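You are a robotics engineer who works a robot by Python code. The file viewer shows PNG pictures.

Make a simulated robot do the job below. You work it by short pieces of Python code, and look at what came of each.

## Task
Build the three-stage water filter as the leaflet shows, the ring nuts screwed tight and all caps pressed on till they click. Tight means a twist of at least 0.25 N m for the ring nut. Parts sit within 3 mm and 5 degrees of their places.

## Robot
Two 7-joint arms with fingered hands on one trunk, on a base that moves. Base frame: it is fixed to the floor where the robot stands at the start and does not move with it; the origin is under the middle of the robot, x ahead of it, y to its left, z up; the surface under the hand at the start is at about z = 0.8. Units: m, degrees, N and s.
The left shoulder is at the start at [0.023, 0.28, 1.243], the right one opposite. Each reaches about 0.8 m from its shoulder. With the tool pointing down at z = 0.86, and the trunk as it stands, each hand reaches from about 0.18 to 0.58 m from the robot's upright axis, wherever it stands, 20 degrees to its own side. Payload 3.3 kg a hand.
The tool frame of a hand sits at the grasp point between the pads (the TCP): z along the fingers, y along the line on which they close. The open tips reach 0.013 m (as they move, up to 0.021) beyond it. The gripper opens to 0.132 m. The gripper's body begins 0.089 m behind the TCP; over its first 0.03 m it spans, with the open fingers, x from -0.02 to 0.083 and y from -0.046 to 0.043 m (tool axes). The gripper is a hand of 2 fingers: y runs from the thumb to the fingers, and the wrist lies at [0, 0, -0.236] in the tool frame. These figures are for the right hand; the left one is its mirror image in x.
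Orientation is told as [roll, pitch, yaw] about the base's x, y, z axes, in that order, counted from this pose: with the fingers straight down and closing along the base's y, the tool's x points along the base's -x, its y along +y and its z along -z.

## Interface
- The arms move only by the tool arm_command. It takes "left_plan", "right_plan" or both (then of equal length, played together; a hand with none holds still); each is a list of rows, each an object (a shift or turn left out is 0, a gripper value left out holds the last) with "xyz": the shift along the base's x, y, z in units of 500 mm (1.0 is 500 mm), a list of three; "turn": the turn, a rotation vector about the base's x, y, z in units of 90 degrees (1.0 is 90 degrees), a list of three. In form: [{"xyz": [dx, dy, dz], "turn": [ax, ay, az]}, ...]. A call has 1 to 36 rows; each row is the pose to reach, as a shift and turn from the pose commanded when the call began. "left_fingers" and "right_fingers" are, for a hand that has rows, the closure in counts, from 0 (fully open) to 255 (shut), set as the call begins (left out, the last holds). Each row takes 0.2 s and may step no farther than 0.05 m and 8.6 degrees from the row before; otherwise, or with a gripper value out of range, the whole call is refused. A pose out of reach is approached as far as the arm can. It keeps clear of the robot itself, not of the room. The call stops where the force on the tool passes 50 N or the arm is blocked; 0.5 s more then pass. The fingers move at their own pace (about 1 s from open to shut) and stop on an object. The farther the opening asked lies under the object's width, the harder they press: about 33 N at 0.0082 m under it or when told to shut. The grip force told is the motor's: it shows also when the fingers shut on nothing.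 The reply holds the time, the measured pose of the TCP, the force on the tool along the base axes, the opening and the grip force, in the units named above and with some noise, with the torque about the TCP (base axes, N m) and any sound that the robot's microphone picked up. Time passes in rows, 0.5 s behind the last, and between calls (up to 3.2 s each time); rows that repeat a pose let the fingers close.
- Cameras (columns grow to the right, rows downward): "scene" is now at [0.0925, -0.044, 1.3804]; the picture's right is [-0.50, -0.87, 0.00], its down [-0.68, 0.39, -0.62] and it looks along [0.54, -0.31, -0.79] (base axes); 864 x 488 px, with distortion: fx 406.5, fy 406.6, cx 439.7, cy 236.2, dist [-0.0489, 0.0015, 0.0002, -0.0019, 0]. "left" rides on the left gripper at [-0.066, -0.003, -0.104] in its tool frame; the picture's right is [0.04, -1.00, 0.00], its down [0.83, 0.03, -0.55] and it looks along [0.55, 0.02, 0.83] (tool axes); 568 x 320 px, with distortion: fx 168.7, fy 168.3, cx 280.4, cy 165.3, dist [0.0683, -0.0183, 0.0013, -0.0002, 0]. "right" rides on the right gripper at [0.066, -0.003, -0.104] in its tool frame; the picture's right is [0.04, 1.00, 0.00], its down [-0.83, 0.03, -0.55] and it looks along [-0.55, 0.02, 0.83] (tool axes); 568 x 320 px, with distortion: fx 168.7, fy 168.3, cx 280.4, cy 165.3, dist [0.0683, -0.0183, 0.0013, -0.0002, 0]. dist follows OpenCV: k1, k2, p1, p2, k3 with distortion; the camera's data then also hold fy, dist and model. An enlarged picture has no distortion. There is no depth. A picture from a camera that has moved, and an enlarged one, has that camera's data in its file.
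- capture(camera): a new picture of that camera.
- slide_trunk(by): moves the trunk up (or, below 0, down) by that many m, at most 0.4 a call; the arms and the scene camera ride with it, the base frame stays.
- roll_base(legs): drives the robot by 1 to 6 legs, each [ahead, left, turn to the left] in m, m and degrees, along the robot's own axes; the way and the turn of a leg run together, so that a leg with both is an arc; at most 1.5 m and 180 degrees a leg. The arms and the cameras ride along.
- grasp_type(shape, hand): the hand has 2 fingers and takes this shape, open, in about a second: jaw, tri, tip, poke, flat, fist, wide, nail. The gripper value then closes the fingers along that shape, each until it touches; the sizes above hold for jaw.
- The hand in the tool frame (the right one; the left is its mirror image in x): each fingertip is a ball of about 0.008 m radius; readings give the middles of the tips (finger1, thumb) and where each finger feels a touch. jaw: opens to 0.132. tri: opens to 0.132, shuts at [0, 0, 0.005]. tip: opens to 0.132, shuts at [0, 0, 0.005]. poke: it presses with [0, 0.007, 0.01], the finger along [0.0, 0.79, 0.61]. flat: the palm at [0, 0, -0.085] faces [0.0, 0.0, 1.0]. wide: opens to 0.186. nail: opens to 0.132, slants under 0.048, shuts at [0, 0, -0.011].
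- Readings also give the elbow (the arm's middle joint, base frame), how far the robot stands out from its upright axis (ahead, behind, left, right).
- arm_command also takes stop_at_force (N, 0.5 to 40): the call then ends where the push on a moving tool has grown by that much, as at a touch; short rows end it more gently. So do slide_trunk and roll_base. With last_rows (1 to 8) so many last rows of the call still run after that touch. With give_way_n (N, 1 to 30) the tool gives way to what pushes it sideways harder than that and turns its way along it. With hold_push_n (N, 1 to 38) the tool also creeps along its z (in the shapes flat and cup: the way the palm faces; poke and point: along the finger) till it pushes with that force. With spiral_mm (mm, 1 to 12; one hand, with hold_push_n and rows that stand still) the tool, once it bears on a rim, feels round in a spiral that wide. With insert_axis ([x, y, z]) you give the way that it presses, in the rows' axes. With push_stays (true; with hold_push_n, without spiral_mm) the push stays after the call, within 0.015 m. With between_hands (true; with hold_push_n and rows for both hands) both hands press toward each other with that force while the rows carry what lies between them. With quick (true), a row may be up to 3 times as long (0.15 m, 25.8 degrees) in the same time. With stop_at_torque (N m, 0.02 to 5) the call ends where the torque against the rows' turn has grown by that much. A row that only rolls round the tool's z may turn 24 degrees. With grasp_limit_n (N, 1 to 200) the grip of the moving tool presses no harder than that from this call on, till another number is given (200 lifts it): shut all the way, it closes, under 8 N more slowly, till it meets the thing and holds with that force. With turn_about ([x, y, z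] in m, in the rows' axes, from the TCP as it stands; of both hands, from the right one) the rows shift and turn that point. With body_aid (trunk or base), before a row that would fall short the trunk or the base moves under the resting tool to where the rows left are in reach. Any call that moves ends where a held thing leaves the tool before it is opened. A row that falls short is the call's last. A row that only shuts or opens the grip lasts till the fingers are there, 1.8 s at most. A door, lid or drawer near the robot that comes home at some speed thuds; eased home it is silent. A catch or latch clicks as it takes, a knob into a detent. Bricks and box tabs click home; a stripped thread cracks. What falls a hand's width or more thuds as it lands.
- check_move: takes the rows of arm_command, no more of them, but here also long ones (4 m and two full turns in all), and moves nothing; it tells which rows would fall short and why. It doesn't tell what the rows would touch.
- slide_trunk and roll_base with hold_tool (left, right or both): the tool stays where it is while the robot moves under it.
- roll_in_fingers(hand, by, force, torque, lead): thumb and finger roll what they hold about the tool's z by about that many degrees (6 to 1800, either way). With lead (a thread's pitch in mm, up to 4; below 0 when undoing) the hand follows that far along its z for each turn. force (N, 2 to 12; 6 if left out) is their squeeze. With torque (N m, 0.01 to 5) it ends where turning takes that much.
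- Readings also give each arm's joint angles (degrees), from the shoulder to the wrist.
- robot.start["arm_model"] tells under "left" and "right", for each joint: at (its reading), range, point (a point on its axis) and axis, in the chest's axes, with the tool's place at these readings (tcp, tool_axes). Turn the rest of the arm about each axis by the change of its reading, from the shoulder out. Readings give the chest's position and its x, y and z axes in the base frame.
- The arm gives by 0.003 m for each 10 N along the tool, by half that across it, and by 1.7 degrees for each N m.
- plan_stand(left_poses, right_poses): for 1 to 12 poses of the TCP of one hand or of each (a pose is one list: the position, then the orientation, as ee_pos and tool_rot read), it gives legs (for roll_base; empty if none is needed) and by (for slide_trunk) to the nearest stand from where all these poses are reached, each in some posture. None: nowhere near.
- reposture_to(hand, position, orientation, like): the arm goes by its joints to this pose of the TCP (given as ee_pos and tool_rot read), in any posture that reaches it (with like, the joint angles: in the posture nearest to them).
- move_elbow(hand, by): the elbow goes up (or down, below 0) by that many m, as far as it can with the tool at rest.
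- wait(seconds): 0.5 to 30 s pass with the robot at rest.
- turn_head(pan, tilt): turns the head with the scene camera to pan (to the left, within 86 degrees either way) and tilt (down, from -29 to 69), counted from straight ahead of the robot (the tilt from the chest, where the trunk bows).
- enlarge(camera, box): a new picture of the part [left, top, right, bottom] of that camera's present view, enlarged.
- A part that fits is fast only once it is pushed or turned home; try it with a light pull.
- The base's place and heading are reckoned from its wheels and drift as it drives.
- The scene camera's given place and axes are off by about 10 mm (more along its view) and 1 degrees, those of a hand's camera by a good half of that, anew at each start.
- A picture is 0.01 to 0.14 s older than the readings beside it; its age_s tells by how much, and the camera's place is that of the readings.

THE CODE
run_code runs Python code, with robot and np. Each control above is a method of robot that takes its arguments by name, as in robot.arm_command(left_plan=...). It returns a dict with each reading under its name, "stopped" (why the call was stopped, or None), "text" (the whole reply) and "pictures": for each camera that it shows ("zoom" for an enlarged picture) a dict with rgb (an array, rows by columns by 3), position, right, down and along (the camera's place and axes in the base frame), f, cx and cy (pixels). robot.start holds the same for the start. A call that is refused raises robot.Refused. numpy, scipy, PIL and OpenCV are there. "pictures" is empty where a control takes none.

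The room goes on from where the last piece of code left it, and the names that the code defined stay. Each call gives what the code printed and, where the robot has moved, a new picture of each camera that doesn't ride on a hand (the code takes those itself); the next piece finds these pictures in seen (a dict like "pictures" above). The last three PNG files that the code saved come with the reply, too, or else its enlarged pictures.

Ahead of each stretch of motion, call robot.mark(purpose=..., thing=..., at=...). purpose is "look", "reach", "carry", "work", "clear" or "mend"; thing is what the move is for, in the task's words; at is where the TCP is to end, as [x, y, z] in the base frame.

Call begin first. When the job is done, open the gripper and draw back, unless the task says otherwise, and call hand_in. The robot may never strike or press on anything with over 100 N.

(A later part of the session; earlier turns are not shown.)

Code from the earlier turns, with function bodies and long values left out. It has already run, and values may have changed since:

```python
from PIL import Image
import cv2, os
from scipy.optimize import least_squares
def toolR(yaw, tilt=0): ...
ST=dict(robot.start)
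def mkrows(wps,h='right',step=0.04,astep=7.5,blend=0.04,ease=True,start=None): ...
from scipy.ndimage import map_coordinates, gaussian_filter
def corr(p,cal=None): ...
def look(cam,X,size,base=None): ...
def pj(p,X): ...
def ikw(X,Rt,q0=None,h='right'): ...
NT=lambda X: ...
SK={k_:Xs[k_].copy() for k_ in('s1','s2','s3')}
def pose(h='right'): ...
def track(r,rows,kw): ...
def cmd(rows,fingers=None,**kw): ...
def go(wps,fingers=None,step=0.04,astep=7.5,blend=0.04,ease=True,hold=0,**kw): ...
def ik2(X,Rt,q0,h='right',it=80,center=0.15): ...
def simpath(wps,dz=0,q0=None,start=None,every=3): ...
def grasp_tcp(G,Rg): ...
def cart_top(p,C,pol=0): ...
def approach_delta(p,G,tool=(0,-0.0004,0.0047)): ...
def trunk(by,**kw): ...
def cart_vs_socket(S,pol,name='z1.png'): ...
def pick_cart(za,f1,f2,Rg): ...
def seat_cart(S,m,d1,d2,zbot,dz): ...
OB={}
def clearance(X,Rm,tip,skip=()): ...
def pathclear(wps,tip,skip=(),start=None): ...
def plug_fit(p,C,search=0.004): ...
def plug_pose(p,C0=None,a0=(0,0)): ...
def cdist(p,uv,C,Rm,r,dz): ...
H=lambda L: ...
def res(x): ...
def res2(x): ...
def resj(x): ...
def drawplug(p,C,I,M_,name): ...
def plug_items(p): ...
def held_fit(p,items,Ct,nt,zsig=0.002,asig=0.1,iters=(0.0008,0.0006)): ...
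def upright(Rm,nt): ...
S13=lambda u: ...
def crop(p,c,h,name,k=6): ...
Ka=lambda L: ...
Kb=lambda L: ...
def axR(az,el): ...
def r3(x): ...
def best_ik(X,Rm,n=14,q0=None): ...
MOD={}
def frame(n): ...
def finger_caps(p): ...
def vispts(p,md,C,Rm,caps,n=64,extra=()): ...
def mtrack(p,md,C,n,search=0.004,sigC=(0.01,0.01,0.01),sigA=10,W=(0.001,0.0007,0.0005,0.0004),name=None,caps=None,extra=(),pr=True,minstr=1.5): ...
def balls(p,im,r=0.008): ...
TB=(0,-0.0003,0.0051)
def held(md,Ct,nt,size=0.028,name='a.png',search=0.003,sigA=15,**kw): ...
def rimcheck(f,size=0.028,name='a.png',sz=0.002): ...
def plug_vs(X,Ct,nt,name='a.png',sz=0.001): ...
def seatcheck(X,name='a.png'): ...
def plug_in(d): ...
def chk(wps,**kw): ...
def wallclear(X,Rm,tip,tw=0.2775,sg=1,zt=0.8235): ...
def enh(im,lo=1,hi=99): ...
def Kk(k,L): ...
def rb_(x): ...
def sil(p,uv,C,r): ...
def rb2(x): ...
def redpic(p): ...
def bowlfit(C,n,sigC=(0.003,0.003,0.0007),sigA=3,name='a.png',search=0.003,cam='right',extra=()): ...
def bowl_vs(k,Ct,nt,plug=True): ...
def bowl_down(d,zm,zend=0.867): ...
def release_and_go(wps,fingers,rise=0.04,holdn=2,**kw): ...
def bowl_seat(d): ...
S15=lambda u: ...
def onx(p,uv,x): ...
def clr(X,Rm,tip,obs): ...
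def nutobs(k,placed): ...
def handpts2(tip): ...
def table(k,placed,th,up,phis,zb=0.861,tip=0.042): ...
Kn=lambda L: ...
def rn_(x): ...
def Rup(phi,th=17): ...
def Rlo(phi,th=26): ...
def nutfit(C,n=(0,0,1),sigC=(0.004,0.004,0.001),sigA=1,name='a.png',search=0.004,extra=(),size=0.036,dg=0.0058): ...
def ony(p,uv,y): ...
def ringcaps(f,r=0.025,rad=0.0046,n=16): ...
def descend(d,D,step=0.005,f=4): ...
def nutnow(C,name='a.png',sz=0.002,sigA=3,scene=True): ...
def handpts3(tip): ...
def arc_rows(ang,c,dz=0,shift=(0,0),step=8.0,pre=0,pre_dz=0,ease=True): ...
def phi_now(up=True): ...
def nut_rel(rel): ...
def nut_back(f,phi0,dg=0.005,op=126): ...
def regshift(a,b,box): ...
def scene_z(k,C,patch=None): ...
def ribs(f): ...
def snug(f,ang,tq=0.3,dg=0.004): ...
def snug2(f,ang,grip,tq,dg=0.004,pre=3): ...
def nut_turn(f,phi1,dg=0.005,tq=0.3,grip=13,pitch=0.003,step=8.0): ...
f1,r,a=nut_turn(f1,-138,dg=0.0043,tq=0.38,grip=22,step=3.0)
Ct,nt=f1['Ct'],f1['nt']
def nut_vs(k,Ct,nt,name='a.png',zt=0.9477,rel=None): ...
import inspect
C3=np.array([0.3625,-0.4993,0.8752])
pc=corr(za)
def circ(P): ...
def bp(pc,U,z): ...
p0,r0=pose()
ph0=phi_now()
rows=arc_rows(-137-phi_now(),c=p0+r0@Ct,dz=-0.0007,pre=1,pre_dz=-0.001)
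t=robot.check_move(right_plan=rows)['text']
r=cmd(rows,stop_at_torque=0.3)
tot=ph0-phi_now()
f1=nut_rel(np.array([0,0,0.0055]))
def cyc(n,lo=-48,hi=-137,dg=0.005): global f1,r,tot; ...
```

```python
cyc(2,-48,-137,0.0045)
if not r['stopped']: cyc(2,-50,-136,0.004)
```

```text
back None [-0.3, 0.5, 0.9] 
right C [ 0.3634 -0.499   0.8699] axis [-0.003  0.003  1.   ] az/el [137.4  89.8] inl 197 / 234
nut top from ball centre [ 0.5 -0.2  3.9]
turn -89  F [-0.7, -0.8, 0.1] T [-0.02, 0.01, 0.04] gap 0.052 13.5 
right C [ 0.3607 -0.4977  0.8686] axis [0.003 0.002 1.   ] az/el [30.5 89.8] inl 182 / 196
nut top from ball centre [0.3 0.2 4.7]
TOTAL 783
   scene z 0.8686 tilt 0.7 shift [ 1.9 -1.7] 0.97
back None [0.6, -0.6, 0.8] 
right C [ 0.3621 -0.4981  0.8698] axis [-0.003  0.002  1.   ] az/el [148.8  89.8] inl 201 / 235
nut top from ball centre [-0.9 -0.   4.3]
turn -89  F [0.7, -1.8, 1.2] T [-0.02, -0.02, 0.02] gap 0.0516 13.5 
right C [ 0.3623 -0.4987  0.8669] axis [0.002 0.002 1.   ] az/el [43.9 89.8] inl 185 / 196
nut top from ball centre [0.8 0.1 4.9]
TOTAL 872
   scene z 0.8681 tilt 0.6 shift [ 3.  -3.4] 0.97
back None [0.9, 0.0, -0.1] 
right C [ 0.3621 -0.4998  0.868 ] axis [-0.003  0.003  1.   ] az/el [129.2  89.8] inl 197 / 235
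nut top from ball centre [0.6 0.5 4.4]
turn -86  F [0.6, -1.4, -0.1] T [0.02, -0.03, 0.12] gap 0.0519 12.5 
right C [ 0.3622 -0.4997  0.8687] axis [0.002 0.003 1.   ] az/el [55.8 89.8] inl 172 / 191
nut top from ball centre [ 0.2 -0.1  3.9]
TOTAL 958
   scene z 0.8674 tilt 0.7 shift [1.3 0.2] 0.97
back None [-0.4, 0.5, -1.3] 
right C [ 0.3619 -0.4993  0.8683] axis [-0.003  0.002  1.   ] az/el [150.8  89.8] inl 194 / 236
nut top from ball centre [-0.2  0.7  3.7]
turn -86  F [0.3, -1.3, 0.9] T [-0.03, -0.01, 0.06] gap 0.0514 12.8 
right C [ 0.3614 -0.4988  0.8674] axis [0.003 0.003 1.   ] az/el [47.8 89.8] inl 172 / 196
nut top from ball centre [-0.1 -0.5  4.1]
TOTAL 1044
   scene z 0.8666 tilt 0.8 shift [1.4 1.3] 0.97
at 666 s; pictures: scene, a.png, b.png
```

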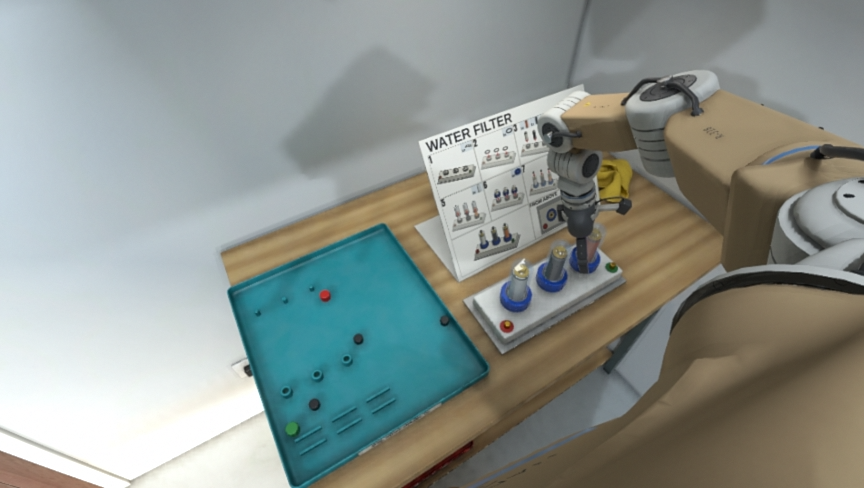

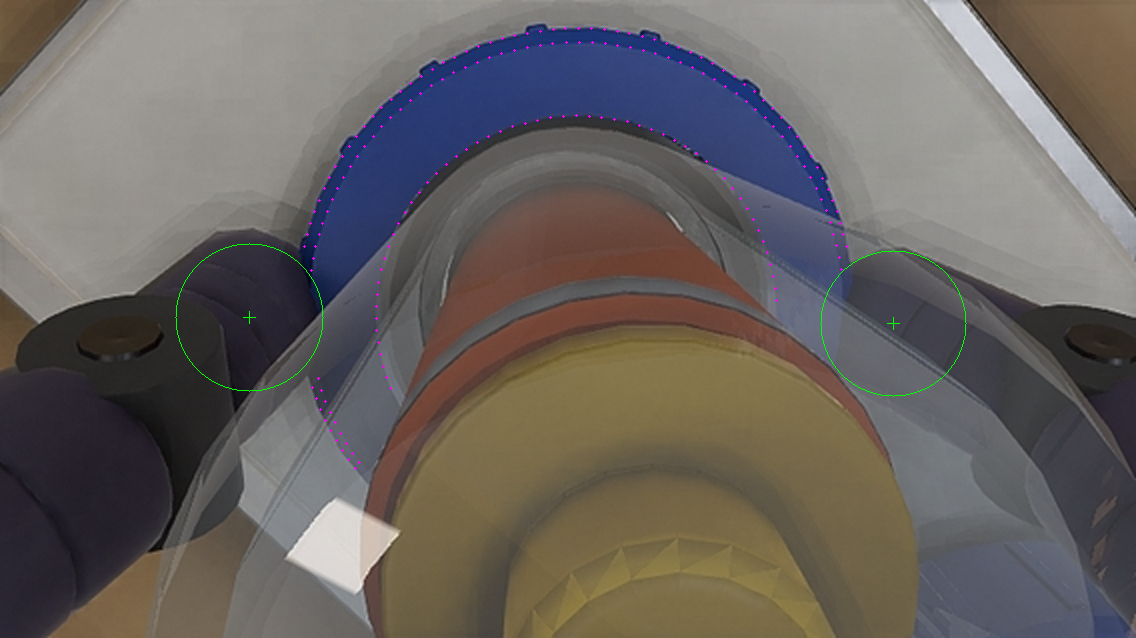

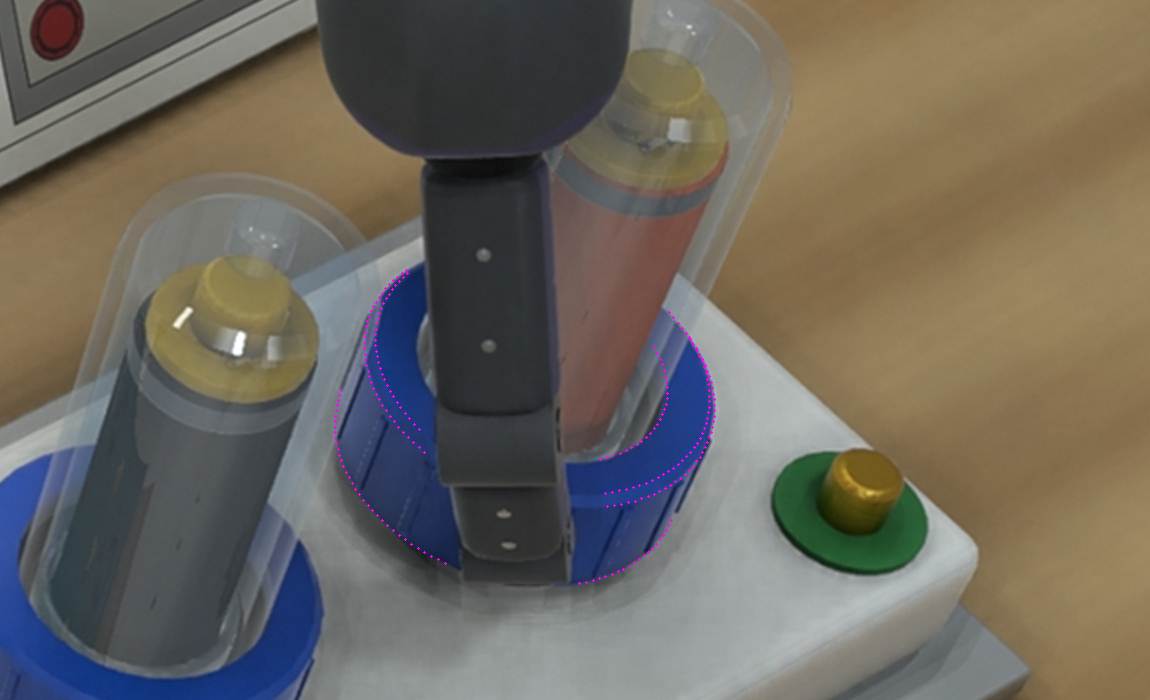

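```python
f1=nut_back(f1,-50,0.004);print(ribs(f1))
f1,r,a=nut_turn(f1,-136,0.004,tq=0.38,grip=22,step=3.0);tot-=a;print('TOTAL',round(tot),'phi',phi_now());g=scene_z('s3',C3);print(ribs(f1))
```

```text
back None [0.7, -0.6, 0.1] 
right C [ 0.3621 -0.4998  0.8658] axis [-0.003  0.002  1.   ] az/el [147.2  89.8] inl 199 / 237
nut top from ball centre [-0.3  0.4  4.4]
Traceback (most recent call last):
  File "code208", line 1, in <module>
    f1=nut_back(f1,-50,0.004);print(ribs(f1))
                                    ~~~~^^^^
  File "code177", line 3, in ribs
    u=pj(pc,circ(f['C']-[0,0,0.003],0.0299,a0+a));v=map_coordinates(img[...,2]-img[...,0],[u[:,1],u[:,0]],order=1);v=v-v.mean()
            ~~~~^^^^^^^^^^^^^^^^^^^^^^^^^^^^^^^^
TypeError: circ() takes 1 positional argument but 3 were given
at 670 s; pictures: scene, a.png
```

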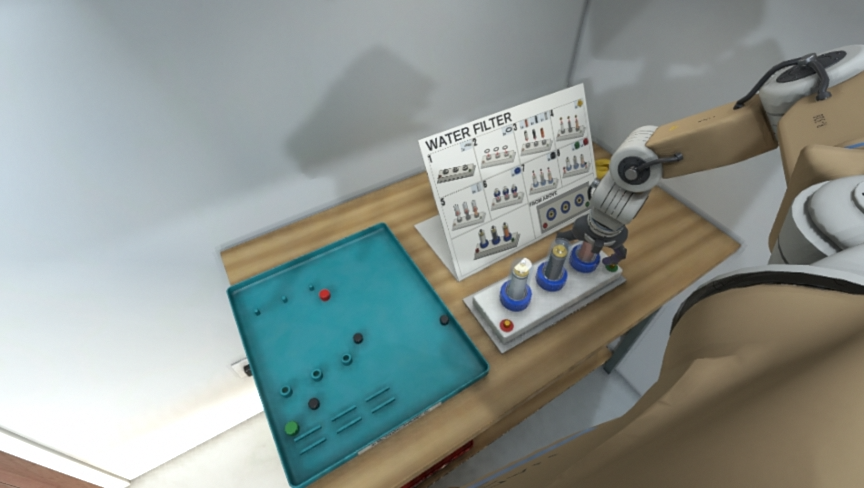

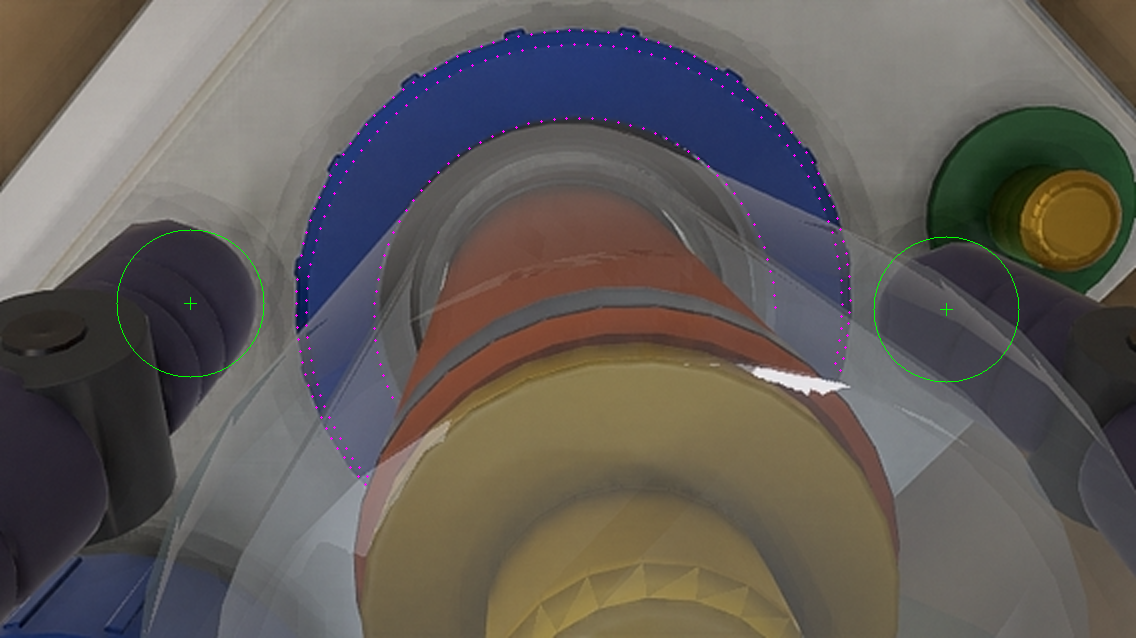

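```python
def circ(C,r,a): return np.array(C)+np.c_[r*np.cos(a),r*np.sin(a),0*a]
print(ribs(f1))
f1,r,a=nut_turn(f1,-136,0.004,tq=0.38,grip=22,step=3.0);tot-=a;print('TOTAL',round(tot),'phi',phi_now());g=scene_z('s3',C3);print(ribs(f1))
```

```text
-9.8
turn -70 stopped in row 29 (right hand): the torque grew by the amount asked; the commanded pose is F [2.1, -0.8, 0.0] T [-0.03, 0.01, 0.24] gap 0.0513 22.1 
right C [ 0.3634 -0.5001  0.8669] axis [0.002 0.003 1.   ] az/el [55.7 89.8] inl 167 / 191
nut top from ball centre [-0.5 -0.5  3.7]
TOTAL 1114 phi -120.1149940071436
   scene z 0.866 tilt 0.6 shift [ 3.1 -2.8] 0.98
9.16
at 679 s; pictures: scene, a.png, b.png
```

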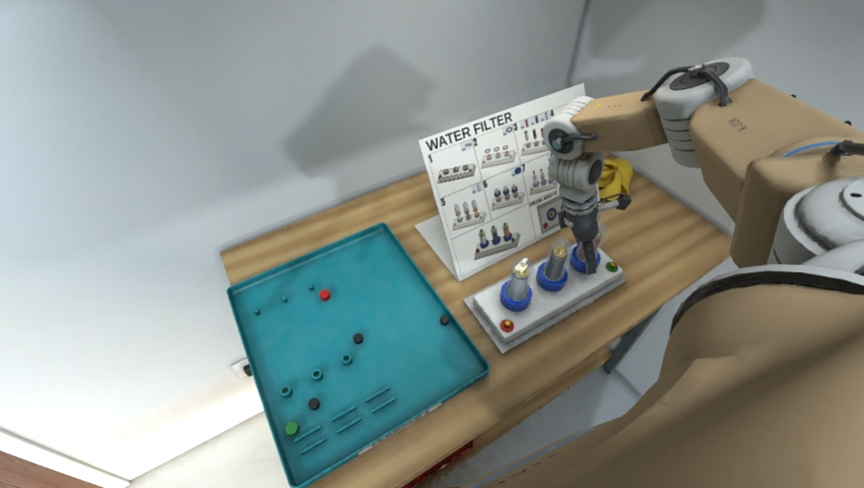

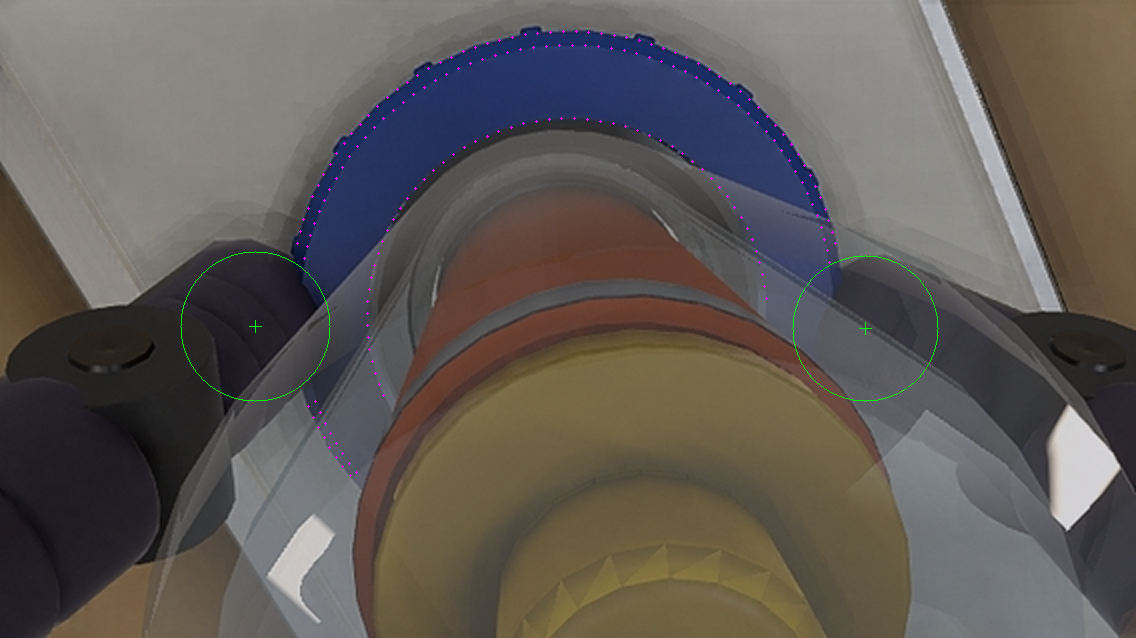

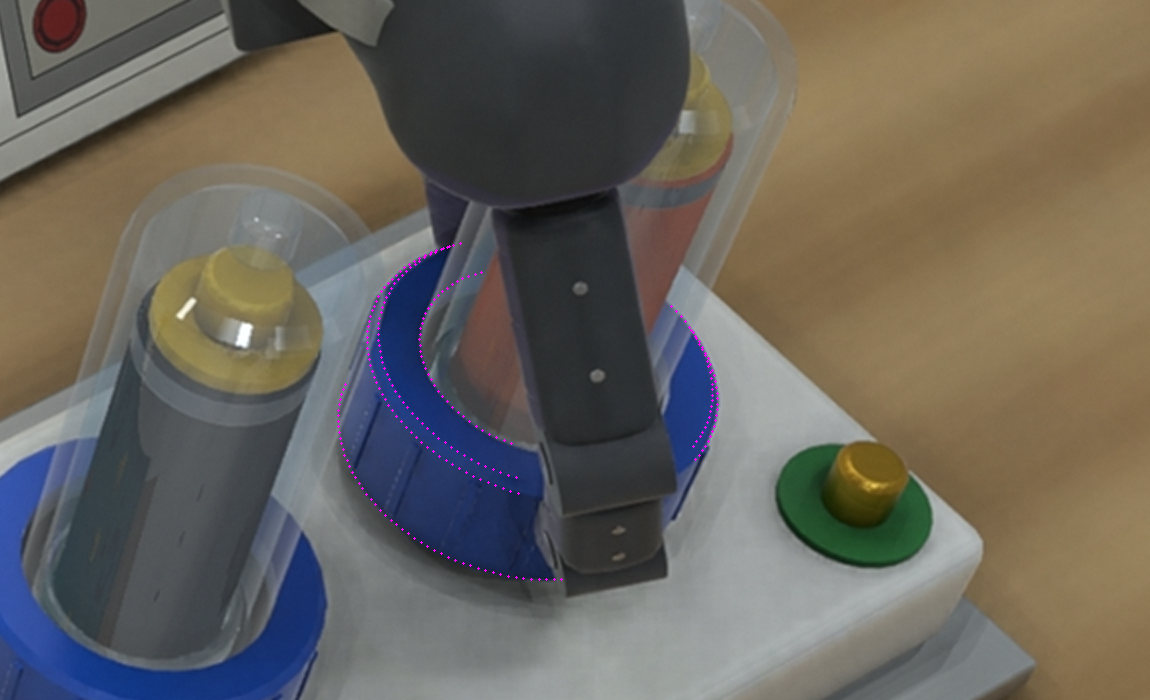

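```python
f1,r=snug(f1,-2.5,tq=0.25)
```

```text
snug -2.5  F [1.9, -1.8, 0.7] T [0.0, 0.01, 0.41] gap 0.0513 22.2 
right C [ 0.3623 -0.4997  0.8677] axis [0.003 0.004 1.   ] az/el [54.  89.7] inl 166 / 189
nut top from ball centre [-0.7 -0.8  3.7]
ribs 10.89
at 680 s; pictures: scene, a.png
```

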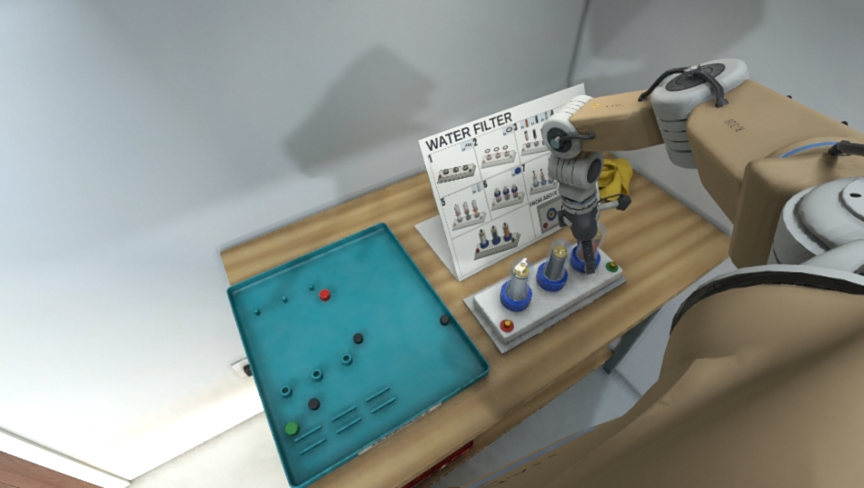

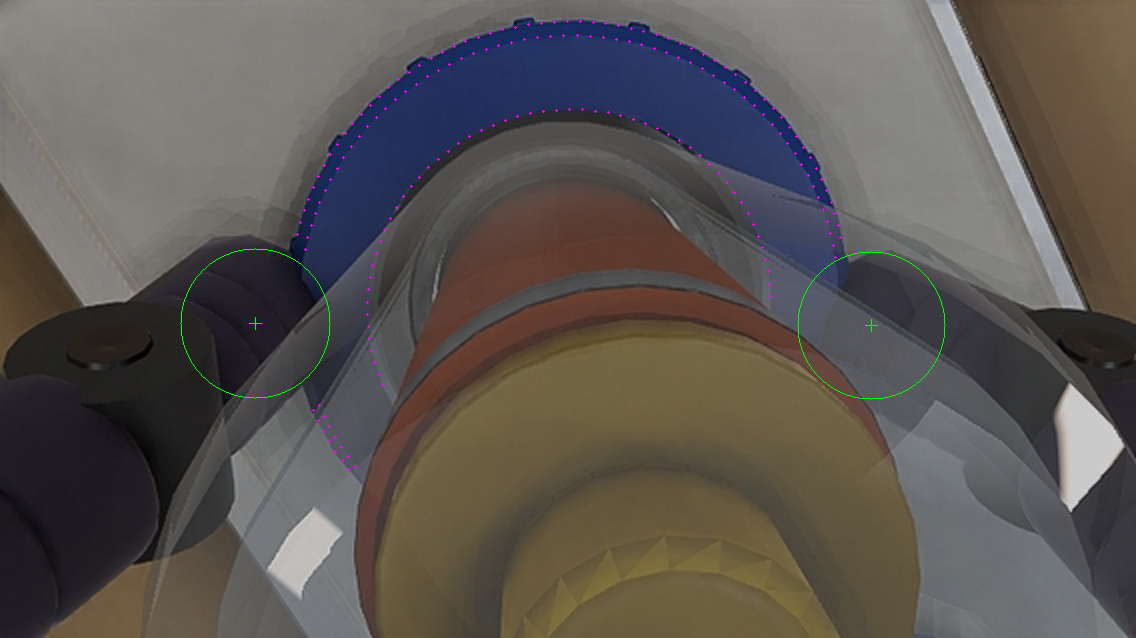

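```python
OB.pop('nfar',None);print(OB)
ims=[]
for k in ['kcap1','kcap2','kcap3','green','red']:
    X=np.r_[np.array(OB[k][0])[:2],0.811];z=look('scene',X,0.03);ims.append(z['rgb'][43:443,232:632])
z=robot.enlarge(camera='scene',box=[520,140,600,200])['pictures']['zoom'];Image.fromarray(z['rgb']).save('b.png')
ims.append(np.zeros_like(ims[0]))
Image.fromarray(np.vstack([np.hstack(ims[:3]),np.hstack(ims[3:])])).save('a.png')
```

```text
{'kcap1': [array([0.5638, 0.0392]), 0.0095, 0.818], 'kcap2': [array([ 0.5983, -0.0895]), 0.0095, 0.818], 'kcap3': [array([ 0.5047, -0.2237]), 0.0095, 0.818], 'green': [array([0.5591, 0.088 ]), 0.0115, 0.82], 'red': [array([ 0.7201, -0.1117]), 0.0115, 0.82], 'p1': [array([0.617 , 0.0585]), 0.0095, 0.819], 'p2': [array([0.5999, 0.0052]), 0.0095, 0.819], 'p3': [array([ 0.583 , -0.0481]), 0.0095, 0.819], 's1': [array([ 0.4188, -0.3332]), 0.0205, 0.957], 's2': [array([ 0.3899, -0.4162]), 0.0205, 0.957], 's3': [array([ 0.3609, -0.4992]), 0.0205, 0.957]}
at 680 s; pictures: b.png, a.png
```

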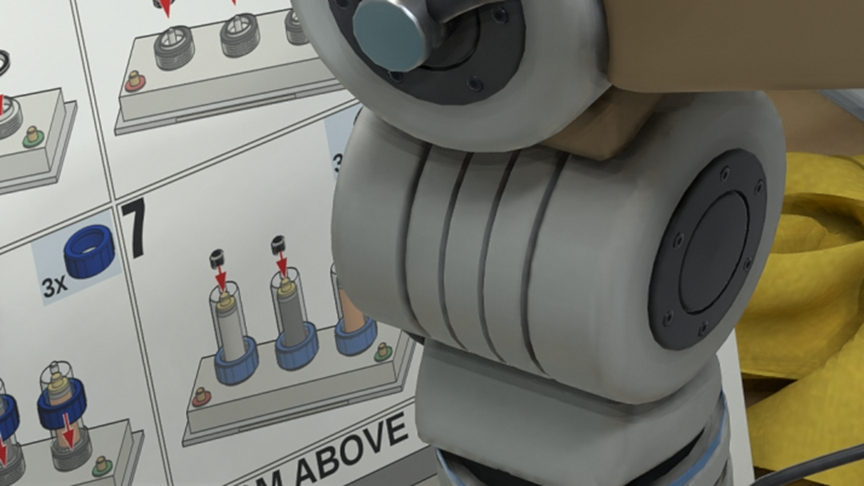

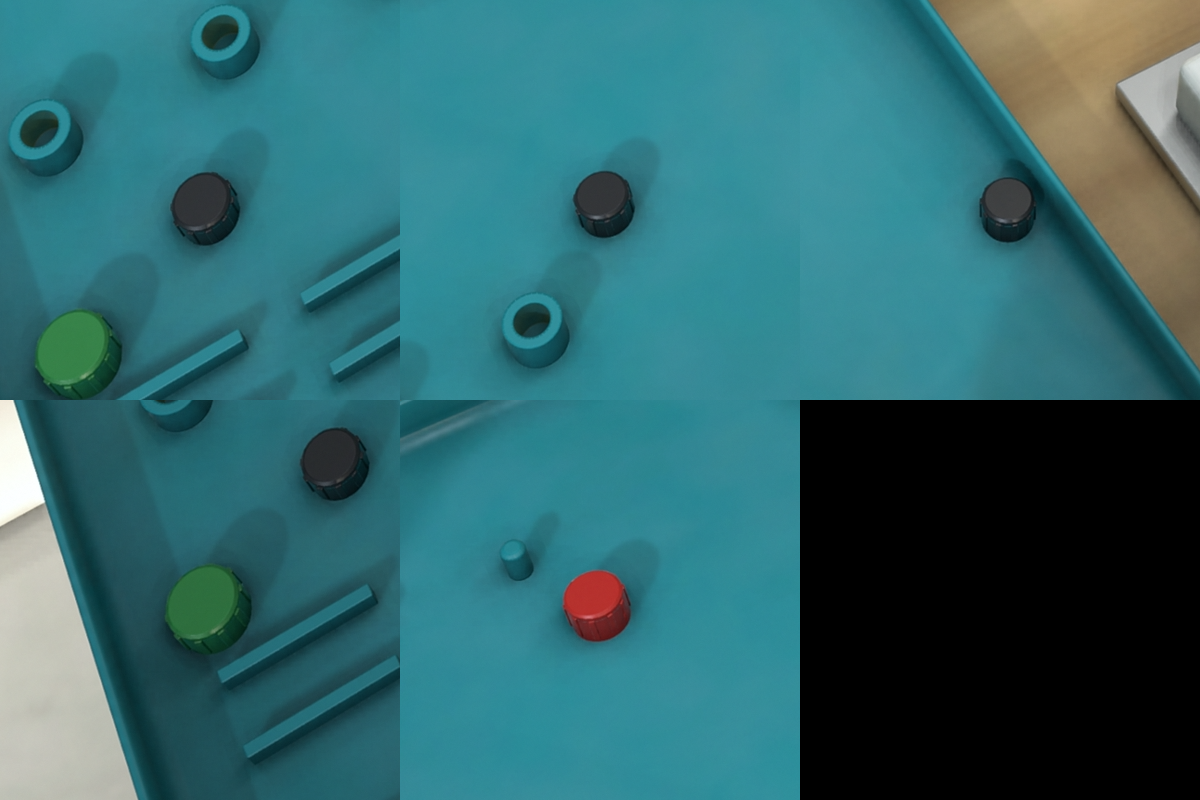

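```python
def fitdims(p,mk,x0,C,names=None):
    pass
ims=[]
MOD['kcap']={'c':[(8.0,0),(8.8,-1),(8.8,-13.5)],'s':[(8.8,-13.5,-1),(8.0,-1,0)],'l':[]}
MOD['ccap']={'c':[(10.2,0),(11,-1),(11,-15)],'s':[(11,-15,-1),(10.2,-1,0)],'l':[]}
for k in ['kcap1','kcap2','kcap3','green','red']:
    X=np.r_[np.array(OB[k][0])[:2],0.817 if k[0]=='k' else 0.8185];z=look('scene',X,0.03)
    f=mtrack(z,MOD['kcap' if k[0]=='k' else 'ccap'],X,[0,0,1],search=0.006,sigC=(0.005,0.005,0.0002),sigA=0.3,caps=[],minstr=1.0);print(k,NT(f['C']))
    u=(pj(corr(z),f['C']-[0,0,0.006])[0]*2).astype(int);ims.append(cv2.resize(f['im'][u[1]-120:u[1]+120,u[0]-120:u[0]+120],(480,480),interpolation=cv2.INTER_CUBIC))
    if k=='kcap3': z3=z
ims.append(np.zeros_like(ims[0]))
Image.fromarray(np.vstack([np.hstack(ims[:3]),np.hstack(ims[3:])])).save('a.png');Image.fromarray(z3['rgb']).save('b.png')
```

```text
scene C [0.563  0.0421 0.817 ] axis [0. 0. 1.] az/el [14.5 90. ] inl 62 / 104
kcap1 [[0.5238 0.2108 0.817 ]]
scene C [ 0.5988 -0.0878  0.817 ] axis [0. 0. 1.] az/el [30. 90.] inl 69 / 104
kcap2 [[0.5972 0.0978 0.817 ]]
scene C [ 0.5029 -0.2222  0.817 ] axis [-0. -0.  1.] az/el [-115.8   90. ] inl 73 / 104
kcap3 [[ 0.5466 -0.0593  0.817 ]]
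scene C [0.5571 0.0897 0.8185] axis [ 0.001 -0.     1.   ] az/el [-7.6 89.9] inl 64 / 131
green [[0.5037 0.2543 0.8185]]
scene C [ 0.7229 -0.1091  0.8185] axis [0. 0. 1.] az/el [45.9 90. ] inl 56 / 132
red [[0.7219 0.115  0.8185]]
at 680 s; pictures: a.png, b.png
```

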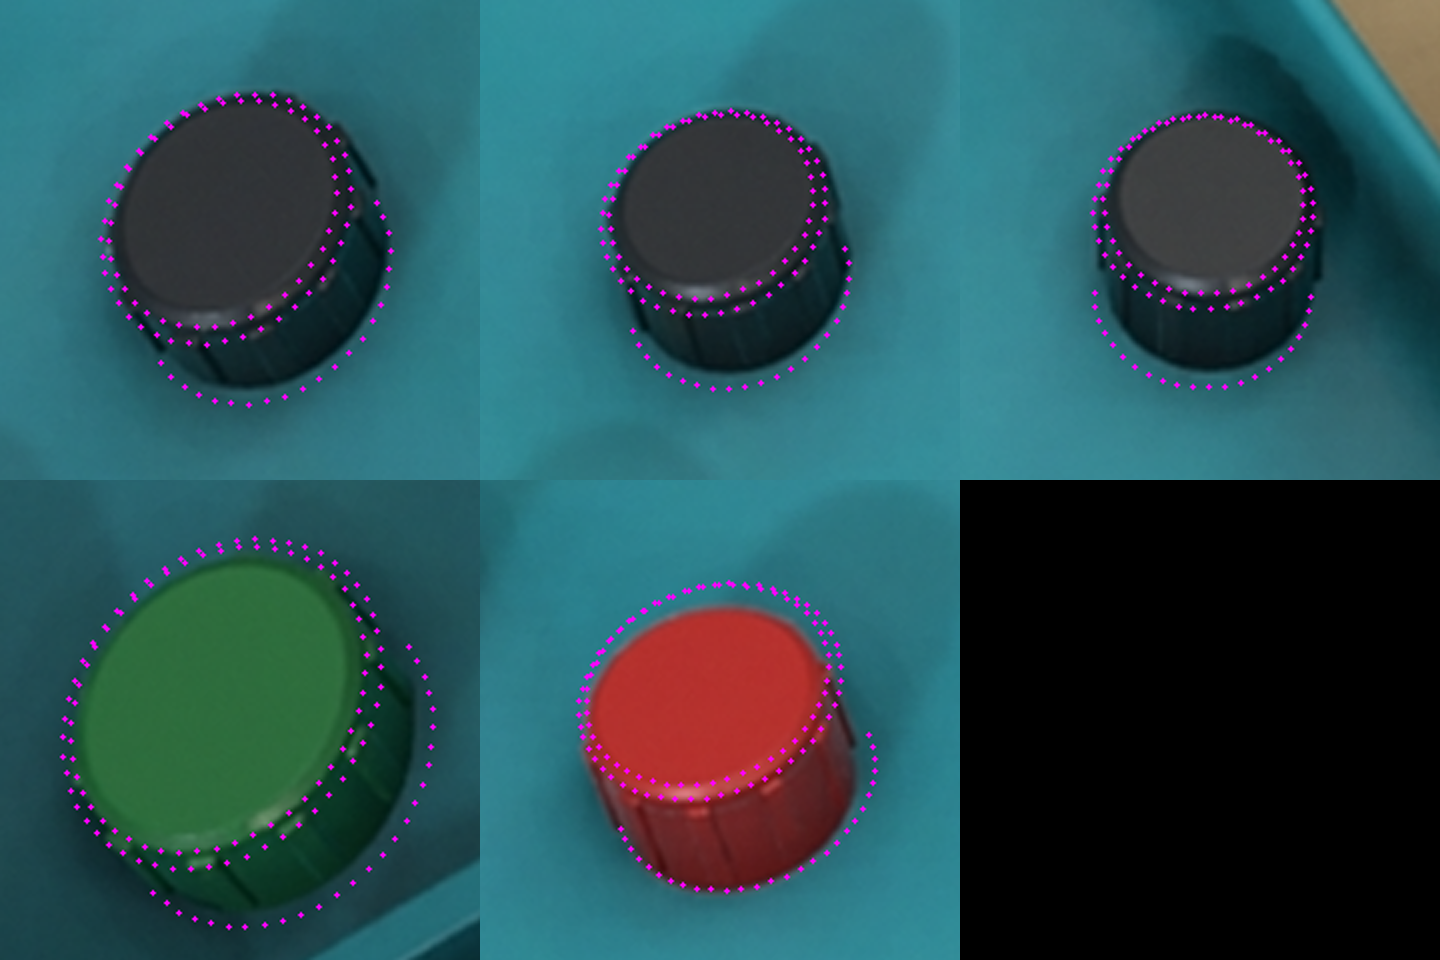

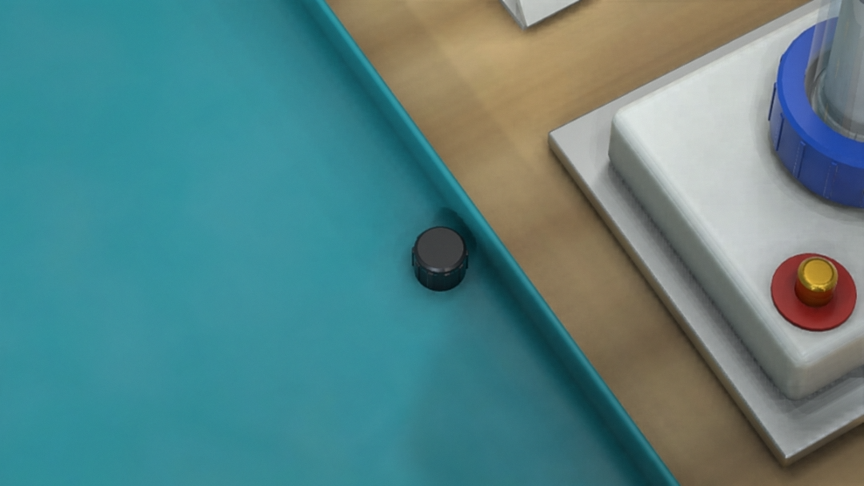

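```python
def capmod(r,h,c=1.0): return {'c':[(r-c,0),(r,-h)],'s':[(r,-h,-c),(r-c,-c,0)],'l':[]}
print(MOD['cart']);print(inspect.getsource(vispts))
ZS={}
for k in ['kcap1','kcap2','kcap3','green','red']:
    X=np.r_[np.array(OB[k][0])[:2],0.812];ZS[k]=look('scene',X,0.03)
pc=corr(z3)
print(NT(bp(pc,[[322,0],[500,243],[676,480]],0.823)),NT(bp(pc,[[312,8],[490,250],[660,478]],0.823)))
```

```text
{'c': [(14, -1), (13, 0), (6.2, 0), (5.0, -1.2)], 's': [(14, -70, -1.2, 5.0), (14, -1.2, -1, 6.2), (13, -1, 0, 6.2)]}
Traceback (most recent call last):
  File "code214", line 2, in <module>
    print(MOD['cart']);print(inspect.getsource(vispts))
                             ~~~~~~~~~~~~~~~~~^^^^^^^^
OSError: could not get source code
at 680 s; pictures: none, as the robot has not moved
```

```python
print({k:v.get('l') for k,v in MOD.items()})
ZS={}
for k in ['kcap1','kcap2','kcap3','green','red']:
    X=np.r_[np.array(OB[k][0])[:2],0.812];ZS[k]=look('scene',X,0.03)
pc=corr(z3)
print(NT(bp(pc,[[322,0],[500,243],[676,480]],0.823)),NT(bp(pc,[[312,8],[490,250],[660,478]],0.823)))
# silhouette fit: mask of the cap against the teal floor
def capsil(p,X,r0,h0,kind,zb=0.8035):
    pc=corr(p);u=pj(pc,X)[0];rgb=gaussian_filter(p['rgb'].astype(float),(0.6,0.6,0))
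    s={'k':(rgb[...,1]+rgb[...,2])/2-rgb[...,0]*0.9,'g':rgb[...,2]-0.75*rgb[...,1]+20,'r':rgb[...,2]-rgb[...,0]}[kind]
    A=np.radians(np.arange(0,360,4));rr=np.arange(15,60,0.25);E=[]
    for a in A:
        v=map_coordinates(s,[u[1]+rr*np.sin(a),u[0]+rr*np.cos(a)],order=1);g_=v[4:]-v[:-4];i=np.argmax(g_);E.append(u+rr[i+2]*np.array([np.cos(a),np.sin(a)]))
    E=np.array(E);aa=np.radians(np.arange(0,360,3))
    def rs(x):
        C=np.r_[x[:2],zb];P=np.vstack([circ(C,x[2],aa),circ(C+[0,0,x[3]-0.001],x[2],aa),circ(C+[0,0,x[3]],x[2]-0.001,aa)]);U=pj(pc,P)
        hull=cv2.convexHull(U.astype(np.float32));return np.array([cv2.pointPolygonTest(hull,(float(e[0]),float(e[1])),True) for e in E])
    so=least_squares(rs,np.r_[X[:2],r0,h0],loss='cauchy',f_scale=0.5,diff_step=None,x_scale=1e-3,jac=lambda x:np.array([(rs(x+1e-4*np.eye(4)[i])-rs(x-1e-4*np.eye(4)[i]))/2e-4 for i in range(4)]).T)
    return so.x,(np.abs(so.fun)<0.8).mean()
for k,X in [('kcap1',[0.563,0.0421]),('kcap2',[0.5988,-0.0878]),('kcap3',[0.5029,-0.2222]),('green',[0.5571,0.0897]),('red',[0.7229,-0.1091])]:
    x,q=capsil(ZS[k],np.r_[X,0.811],0.0085 if k[0]=='k' else 0.01,0.012,k[0]);print(k,x.round(4),round(q,2),NT(np.r_[x[:2],0]))
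```

```text
{'plug': None, 'cart': None, 'plugin': None, 'bowl': [(20.15, 6, 85)], 'seat': [(14, 6, 40)], 'flange': [(20.15, 6, 45)], 'nut': [], 'btop': [], 'nuton': None, 'kcap': [], 'ccap': []}
[[ 0.6471 -0.0745  0.823 ]
 [ 0.5353 -0.0755  0.823 ]
 [ 0.4412 -0.0768  0.823 ]] [[ 0.646  -0.0699  0.823 ]
 [ 0.5348 -0.0714  0.823 ]
 [ 0.4441 -0.0731  0.823 ]]
kcap1 [0.5641 0.0415 0.009  0.01  ] 0.76 [[0.525  0.2105 0.    ]]
kcap2 [ 0.5997 -0.0887  0.0088  0.0112] 0.93 [[0.5984 0.0972 0.    ]]
kcap3 [ 0.5034 -0.2235  0.0086  0.0119] 0.69 [[ 0.5474 -0.0605  0.    ]]
green [0.5577 0.09   0.0103 0.0132] 0.79 [[0.5042 0.2547 0.    ]]
red [ 0.7225 -0.108   0.0101  0.0142] 0.78 [[0.7213 0.116  0.    ]]
at 680 s; pictures: 1716_zoom.png, 1718_zoom.png, 1720_zoom.png
```

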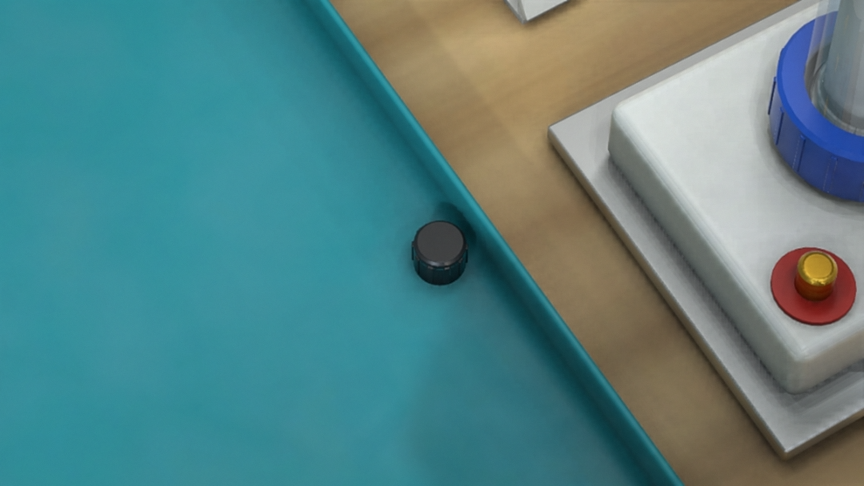

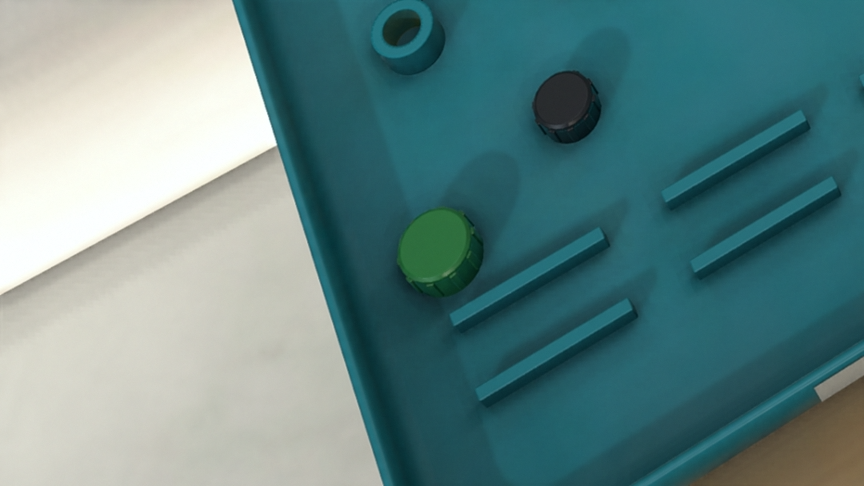

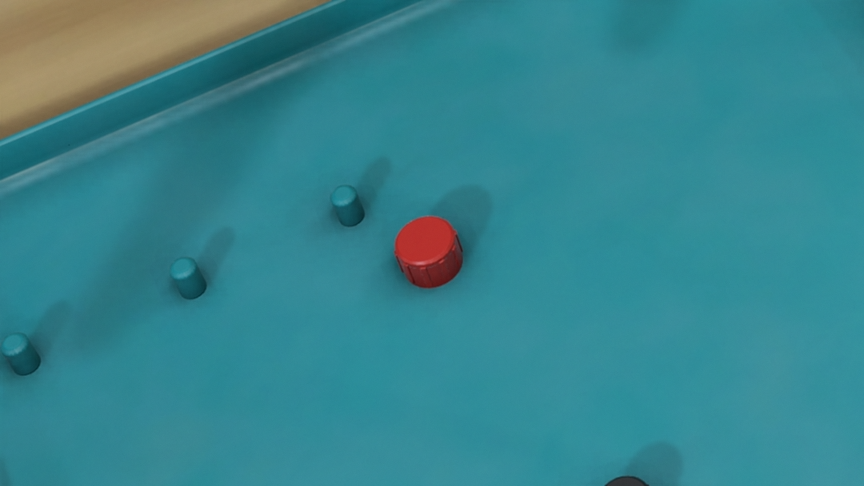

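```python
CP={'kcap1':np.array([0.5641,0.0415,0.8148]),'kcap2':np.array([0.5997,-0.0887,0.8148]),'kcap3':np.array([0.5034,-0.2235,0.8148]),'green':np.array([0.5577,0.09,0.817]),'red':np.array([0.7225,-0.108,0.817])}
for k in CP: OB[k]=[CP[k][:2].copy(),0.009 if k[0]=='k' else 0.0105,CP[k][2]]
print(ST['right_joint angles'],ST['chest position'],[j['range'] for j in robot.start['arm_model']['right']['joints']] if 'joints' in robot.start['arm_model']['right'] else robot.start['arm_model']['right'])
def scan(X,yaws,tilts,dz=0):
    for tl in tilts:
        o=[]
        for yw in yaws:
            Rm=toolR(yw,tl);q,e,ea,mg=ikw(grasp_tcp(X,Rm)-[0,0,dz],Rm);o.append('%3d'%mg if e<0.001 and ea<1 else '  x')
        print('  tilt%4d'%tl,' '.join(o))
yaws=[-10,10,25,40,55,72,90];print('          ',yaws)
for k in ['kcap3','kcap2','kcap1']:
    print(k);scan(CP[k]-[0,0,0.003],yaws,[-15,-8,0,8,15])
for k in SK:
    print(k);scan(np.r_[SK[k][:2],0.957],yaws,[-15,-8,0,8,15])
```

```text
[70.9, 55.1, -108.7, 58.0, -67.5, -4.9, -44.3] [0.1843, 0.1438, 1.3429] {'at': [-40.18, 146.45, 72.02, 114.78, -83.32, 40.61, 77.13], 'range': [[-66.0, 170.0], [-23.0, 147.0], [-147.0, 147.0], [2.0, 144.0], [-84.0, 84.0], [-115.0, 115.0], [-172.0, 172.0]], 'point': [[0.0161, -0.2127, 0.0012], [0.0161, -0.2787, 0.0012], [0.0628, -0.3269, 0.0571], [0.1883, -0.417, 0.1931], [0.2677, -0.2334, 0.1955], [0.3137, -0.2437, 0.1426], [0.3147, -0.2438, 0.0876]], 'axis': [[0.0, -1.0, 0.0012], [-0.7661, 0.0008, 0.6428], [0.5357, -0.552, 0.6391], [-0.619, 0.2582, 0.7418], [0.7271, -0.1688, 0.6655], [0.2231, 0.9748, 0.0036], [0.0197, -0.0009, -0.9998]], 'slides': [False, False, False, False, False, False, False], 'tcp': [0.3183, -0.2439, -0.0937], 'tool_axes': [[-0.9998, 0.0004, -0.0197], [0.0004, 1.0, -0.0009], [0.0197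, -0.0009, -0.9998]]}
           [-10, 10, 25, 40, 55, 72, 90]
kcap3
  tilt -15  16  18  19  18  18  19  21
  tilt  -8  25  24  23  23  23  24  25
  tilt   0  28  28  28  29  29  29  29
  tilt   8  32  34  34  35  34  34  32
  tilt  15  37  41  42  42  40  38  35
kcap2
  tilt -15   x   x   x   x   x   x   x
  tilt  -8   x   x   x   x   x   x   x
  tilt   0   7   7   7   7   7   7   7
  tilt   8  26  29  29  29  27  23  16
  tilt  15  30  34  36  37  36  31  18
kcap1
  tilt -15   x   x   x   x   x   x   x
  tilt  -8   x   x   x   x   x   x   x
  tilt   0   x   x   x   x   x   x   x
  tilt   8  12  14  15  16  15  13   8
  tilt  15  18  22  24  25  25  22  16
s1
  tilt -15  14  13  13  12  12  13  13
  tilt  -8  16  15  15  15  15  15  15
  tilt   0  18  18  18  18  18  18  18
  tilt   8  20  21  21  21  21  20  19
  tilt  15  24  27  27  26  25  23  21
s2
  tilt -15  11  10  10  11  11  11  13
  tilt  -8  13  13  13  13  13  14  14
  tilt   0  16  16  16  16  16  16  16
  tilt   8  20  20  20  20  19  18  17
  tilt  15  29  30  28  25  22  20  17
s3
  tilt -15   9   9  10  10  11  13  15
  tilt  -8  12  12  12  13  13  14  15
  tilt   0  15  15  15  15  15  15  15
  tilt   8  21  20  20  19  18  17  15
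  tilt  15  32  30  26  22  20  18  15
at 680 s; pictures: none, as the robot has not moved
```

```python
Rg=Rup(-90,12);G=np.r_[CP['kcap3'][:2],0.8113]
for tip in (0.015,0.023): print(wallclear(grasp_tcp(G,Rg),Rg,tip,tw=-0.071,sg=-1),clearance(grasp_tcp(G,Rg),Rg,tip,skip=('kcap3',)))
p0,r0=pose()
robot.mark(purpose='clear',thing='ring nut',at=(p0+[0,0,0.115]).tolist())
rows=[{'xyz':[0,0,0]}]*2+mkrows([(p0+[0,0,0.118],None)],step=0.025)
t=robot.check_move(right_plan=rows)['text'];assert t.startswith('every'),t
r=cmd(rows,118,grasp_limit_n=200)
p0,r0=pose();Xh=grasp_tcp(G+[0,0,0.03],Rg)
wps=[(np.r_[0.43,-0.36,1.0],None),(np.r_[Xh[:2]+[-0.01,-0.02],0.985],Rg),(Xh,Rg)]
wps[0]=(wps[0][0],Rup(-105,15))
print(chk(wps),pathclear(wps,0.03,skip=('kcap3',)));simpath(wps)
```

```text
0.0015 (0.0571, 's1')
0.0015 (0.0571, 's1')
t 682.6  | ee_pos=[0.364, -0.498, 0.9875] tool_rot=[0.0, 18.1, 39.6] wrist_force=[0.4, 0.1, 0.6] wrist_torque=[0.03, 0.02, 0.01] finger_gap=0.0709 finger_force=0.0 fingertips=[[-0.0003, 0.0426, 0.0054], [0.0007, -0.0452, 0.0044]] joint angles=[98.0, 63.7, -119.1, 76.2, -83.5, -2.7, -38.1]
every row is in reach (0.0176, 's3')
0 [ 0.373 -0.48   0.988] [ 105   60 -132   81  -78    2  -34] 0.0 m 6 shelf 0.165
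3 [ 0.424 -0.373  0.998] [ 109   49 -133   99  -75    2  -21] 0.0 m 9 shelf 0.161
6 [ 0.479 -0.269  0.988] [ 106   32 -130  100  -69    4  -16] 0.0 m 15 shelf 0.166
9 [ 0.5   -0.23   0.897] [  88   24 -124   85  -66   -4  -21] 0.0 m 18 shelf 0.21
11 [ 0.504 -0.223  0.846] [  78   21 -121   74  -64   -7  -27] 0.0 m 20 shelf 0.239
at 683 s; pictures: scene
```

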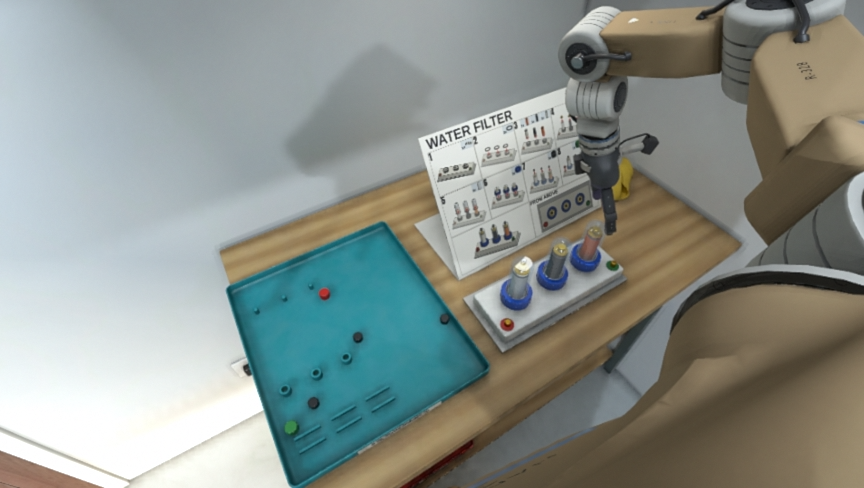

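```python
za=look('right',np.r_[SK['s3'][:2],0.95],0.05)
h=mtrack(za,MOD['plugin'],np.r_[SK['s3'][:2],0.932],[0,0,1],search=0.004,sigC=(0.003,0.003,0.0007),sigA=0.5,minstr=1.0)
g=mtrack(za,MOD['btop'],h['C']+[0,0,0.0152],[0,0,1],search=0.002,sigC=(0.002,0.002,0.0005),sigA=0.3,minstr=1.0,name='b.png')
Image.fromarray(cv2.resize(za['rgb'],None,fx=2,fy=2,interpolation=cv2.INTER_CUBIC)).save('c.png')
robot.mark(purpose='reach',thing='black cap',at=grasp_tcp(G,Rg).tolist())
r=go(wps,fingers=195)
MOD['kcap']=capmod(8.6,11.3);MOD['ccap']=capmod(10.1,13.5)
za=look('right',CP['kcap3']-[0,0,0.003],0.045)
f=mtrack(za,MOD['kcap'],CP['kcap3'],[0,0,1],search=0.005,sigC=(0.004,0.004,0.0004),sigA=0.3,minstr=1.0);Image.fromarray(balls(za,f['im'])).save('a.png')
print(approach_delta(za,np.r_[f['C'][:2],0.8113],TB))
```

```text
right C [ 0.362  -0.4976  0.9319] axis [0.002 0.002 1.   ] az/el [44.  89.8] inl 125 / 163
right C [ 0.3622 -0.4985  0.9461] axis [-0.    -0.001  1.   ] az/el [-122.3   90. ] inl 123 / 216
t 686.1  | ee_pos=[0.5025, -0.2235, 0.8444] tool_rot=[0.0, 12.0, 71.9] wrist_force=[0.4, -0.1, -0.7] wrist_torque=[0.0, 0.02, 0.02] finger_gap=0.0314 finger_force=0.0 fingertips=[[0.0, 0.0233, 0.0052], [-0.0003, -0.0245, 0.0039]] joint angles=[79.4, 20.0, -124.6, 75.0, -61.4, -5.8, -24.2]
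right C [ 0.5024 -0.2226  0.8148] axis [-0.001 -0.001  1.   ] az/el [-133.7   90. ] inl 29 / 56
[-0.0003  0.0015 -0.0284]
at 686 s; pictures: scene, b.png, c.png, a.png
```

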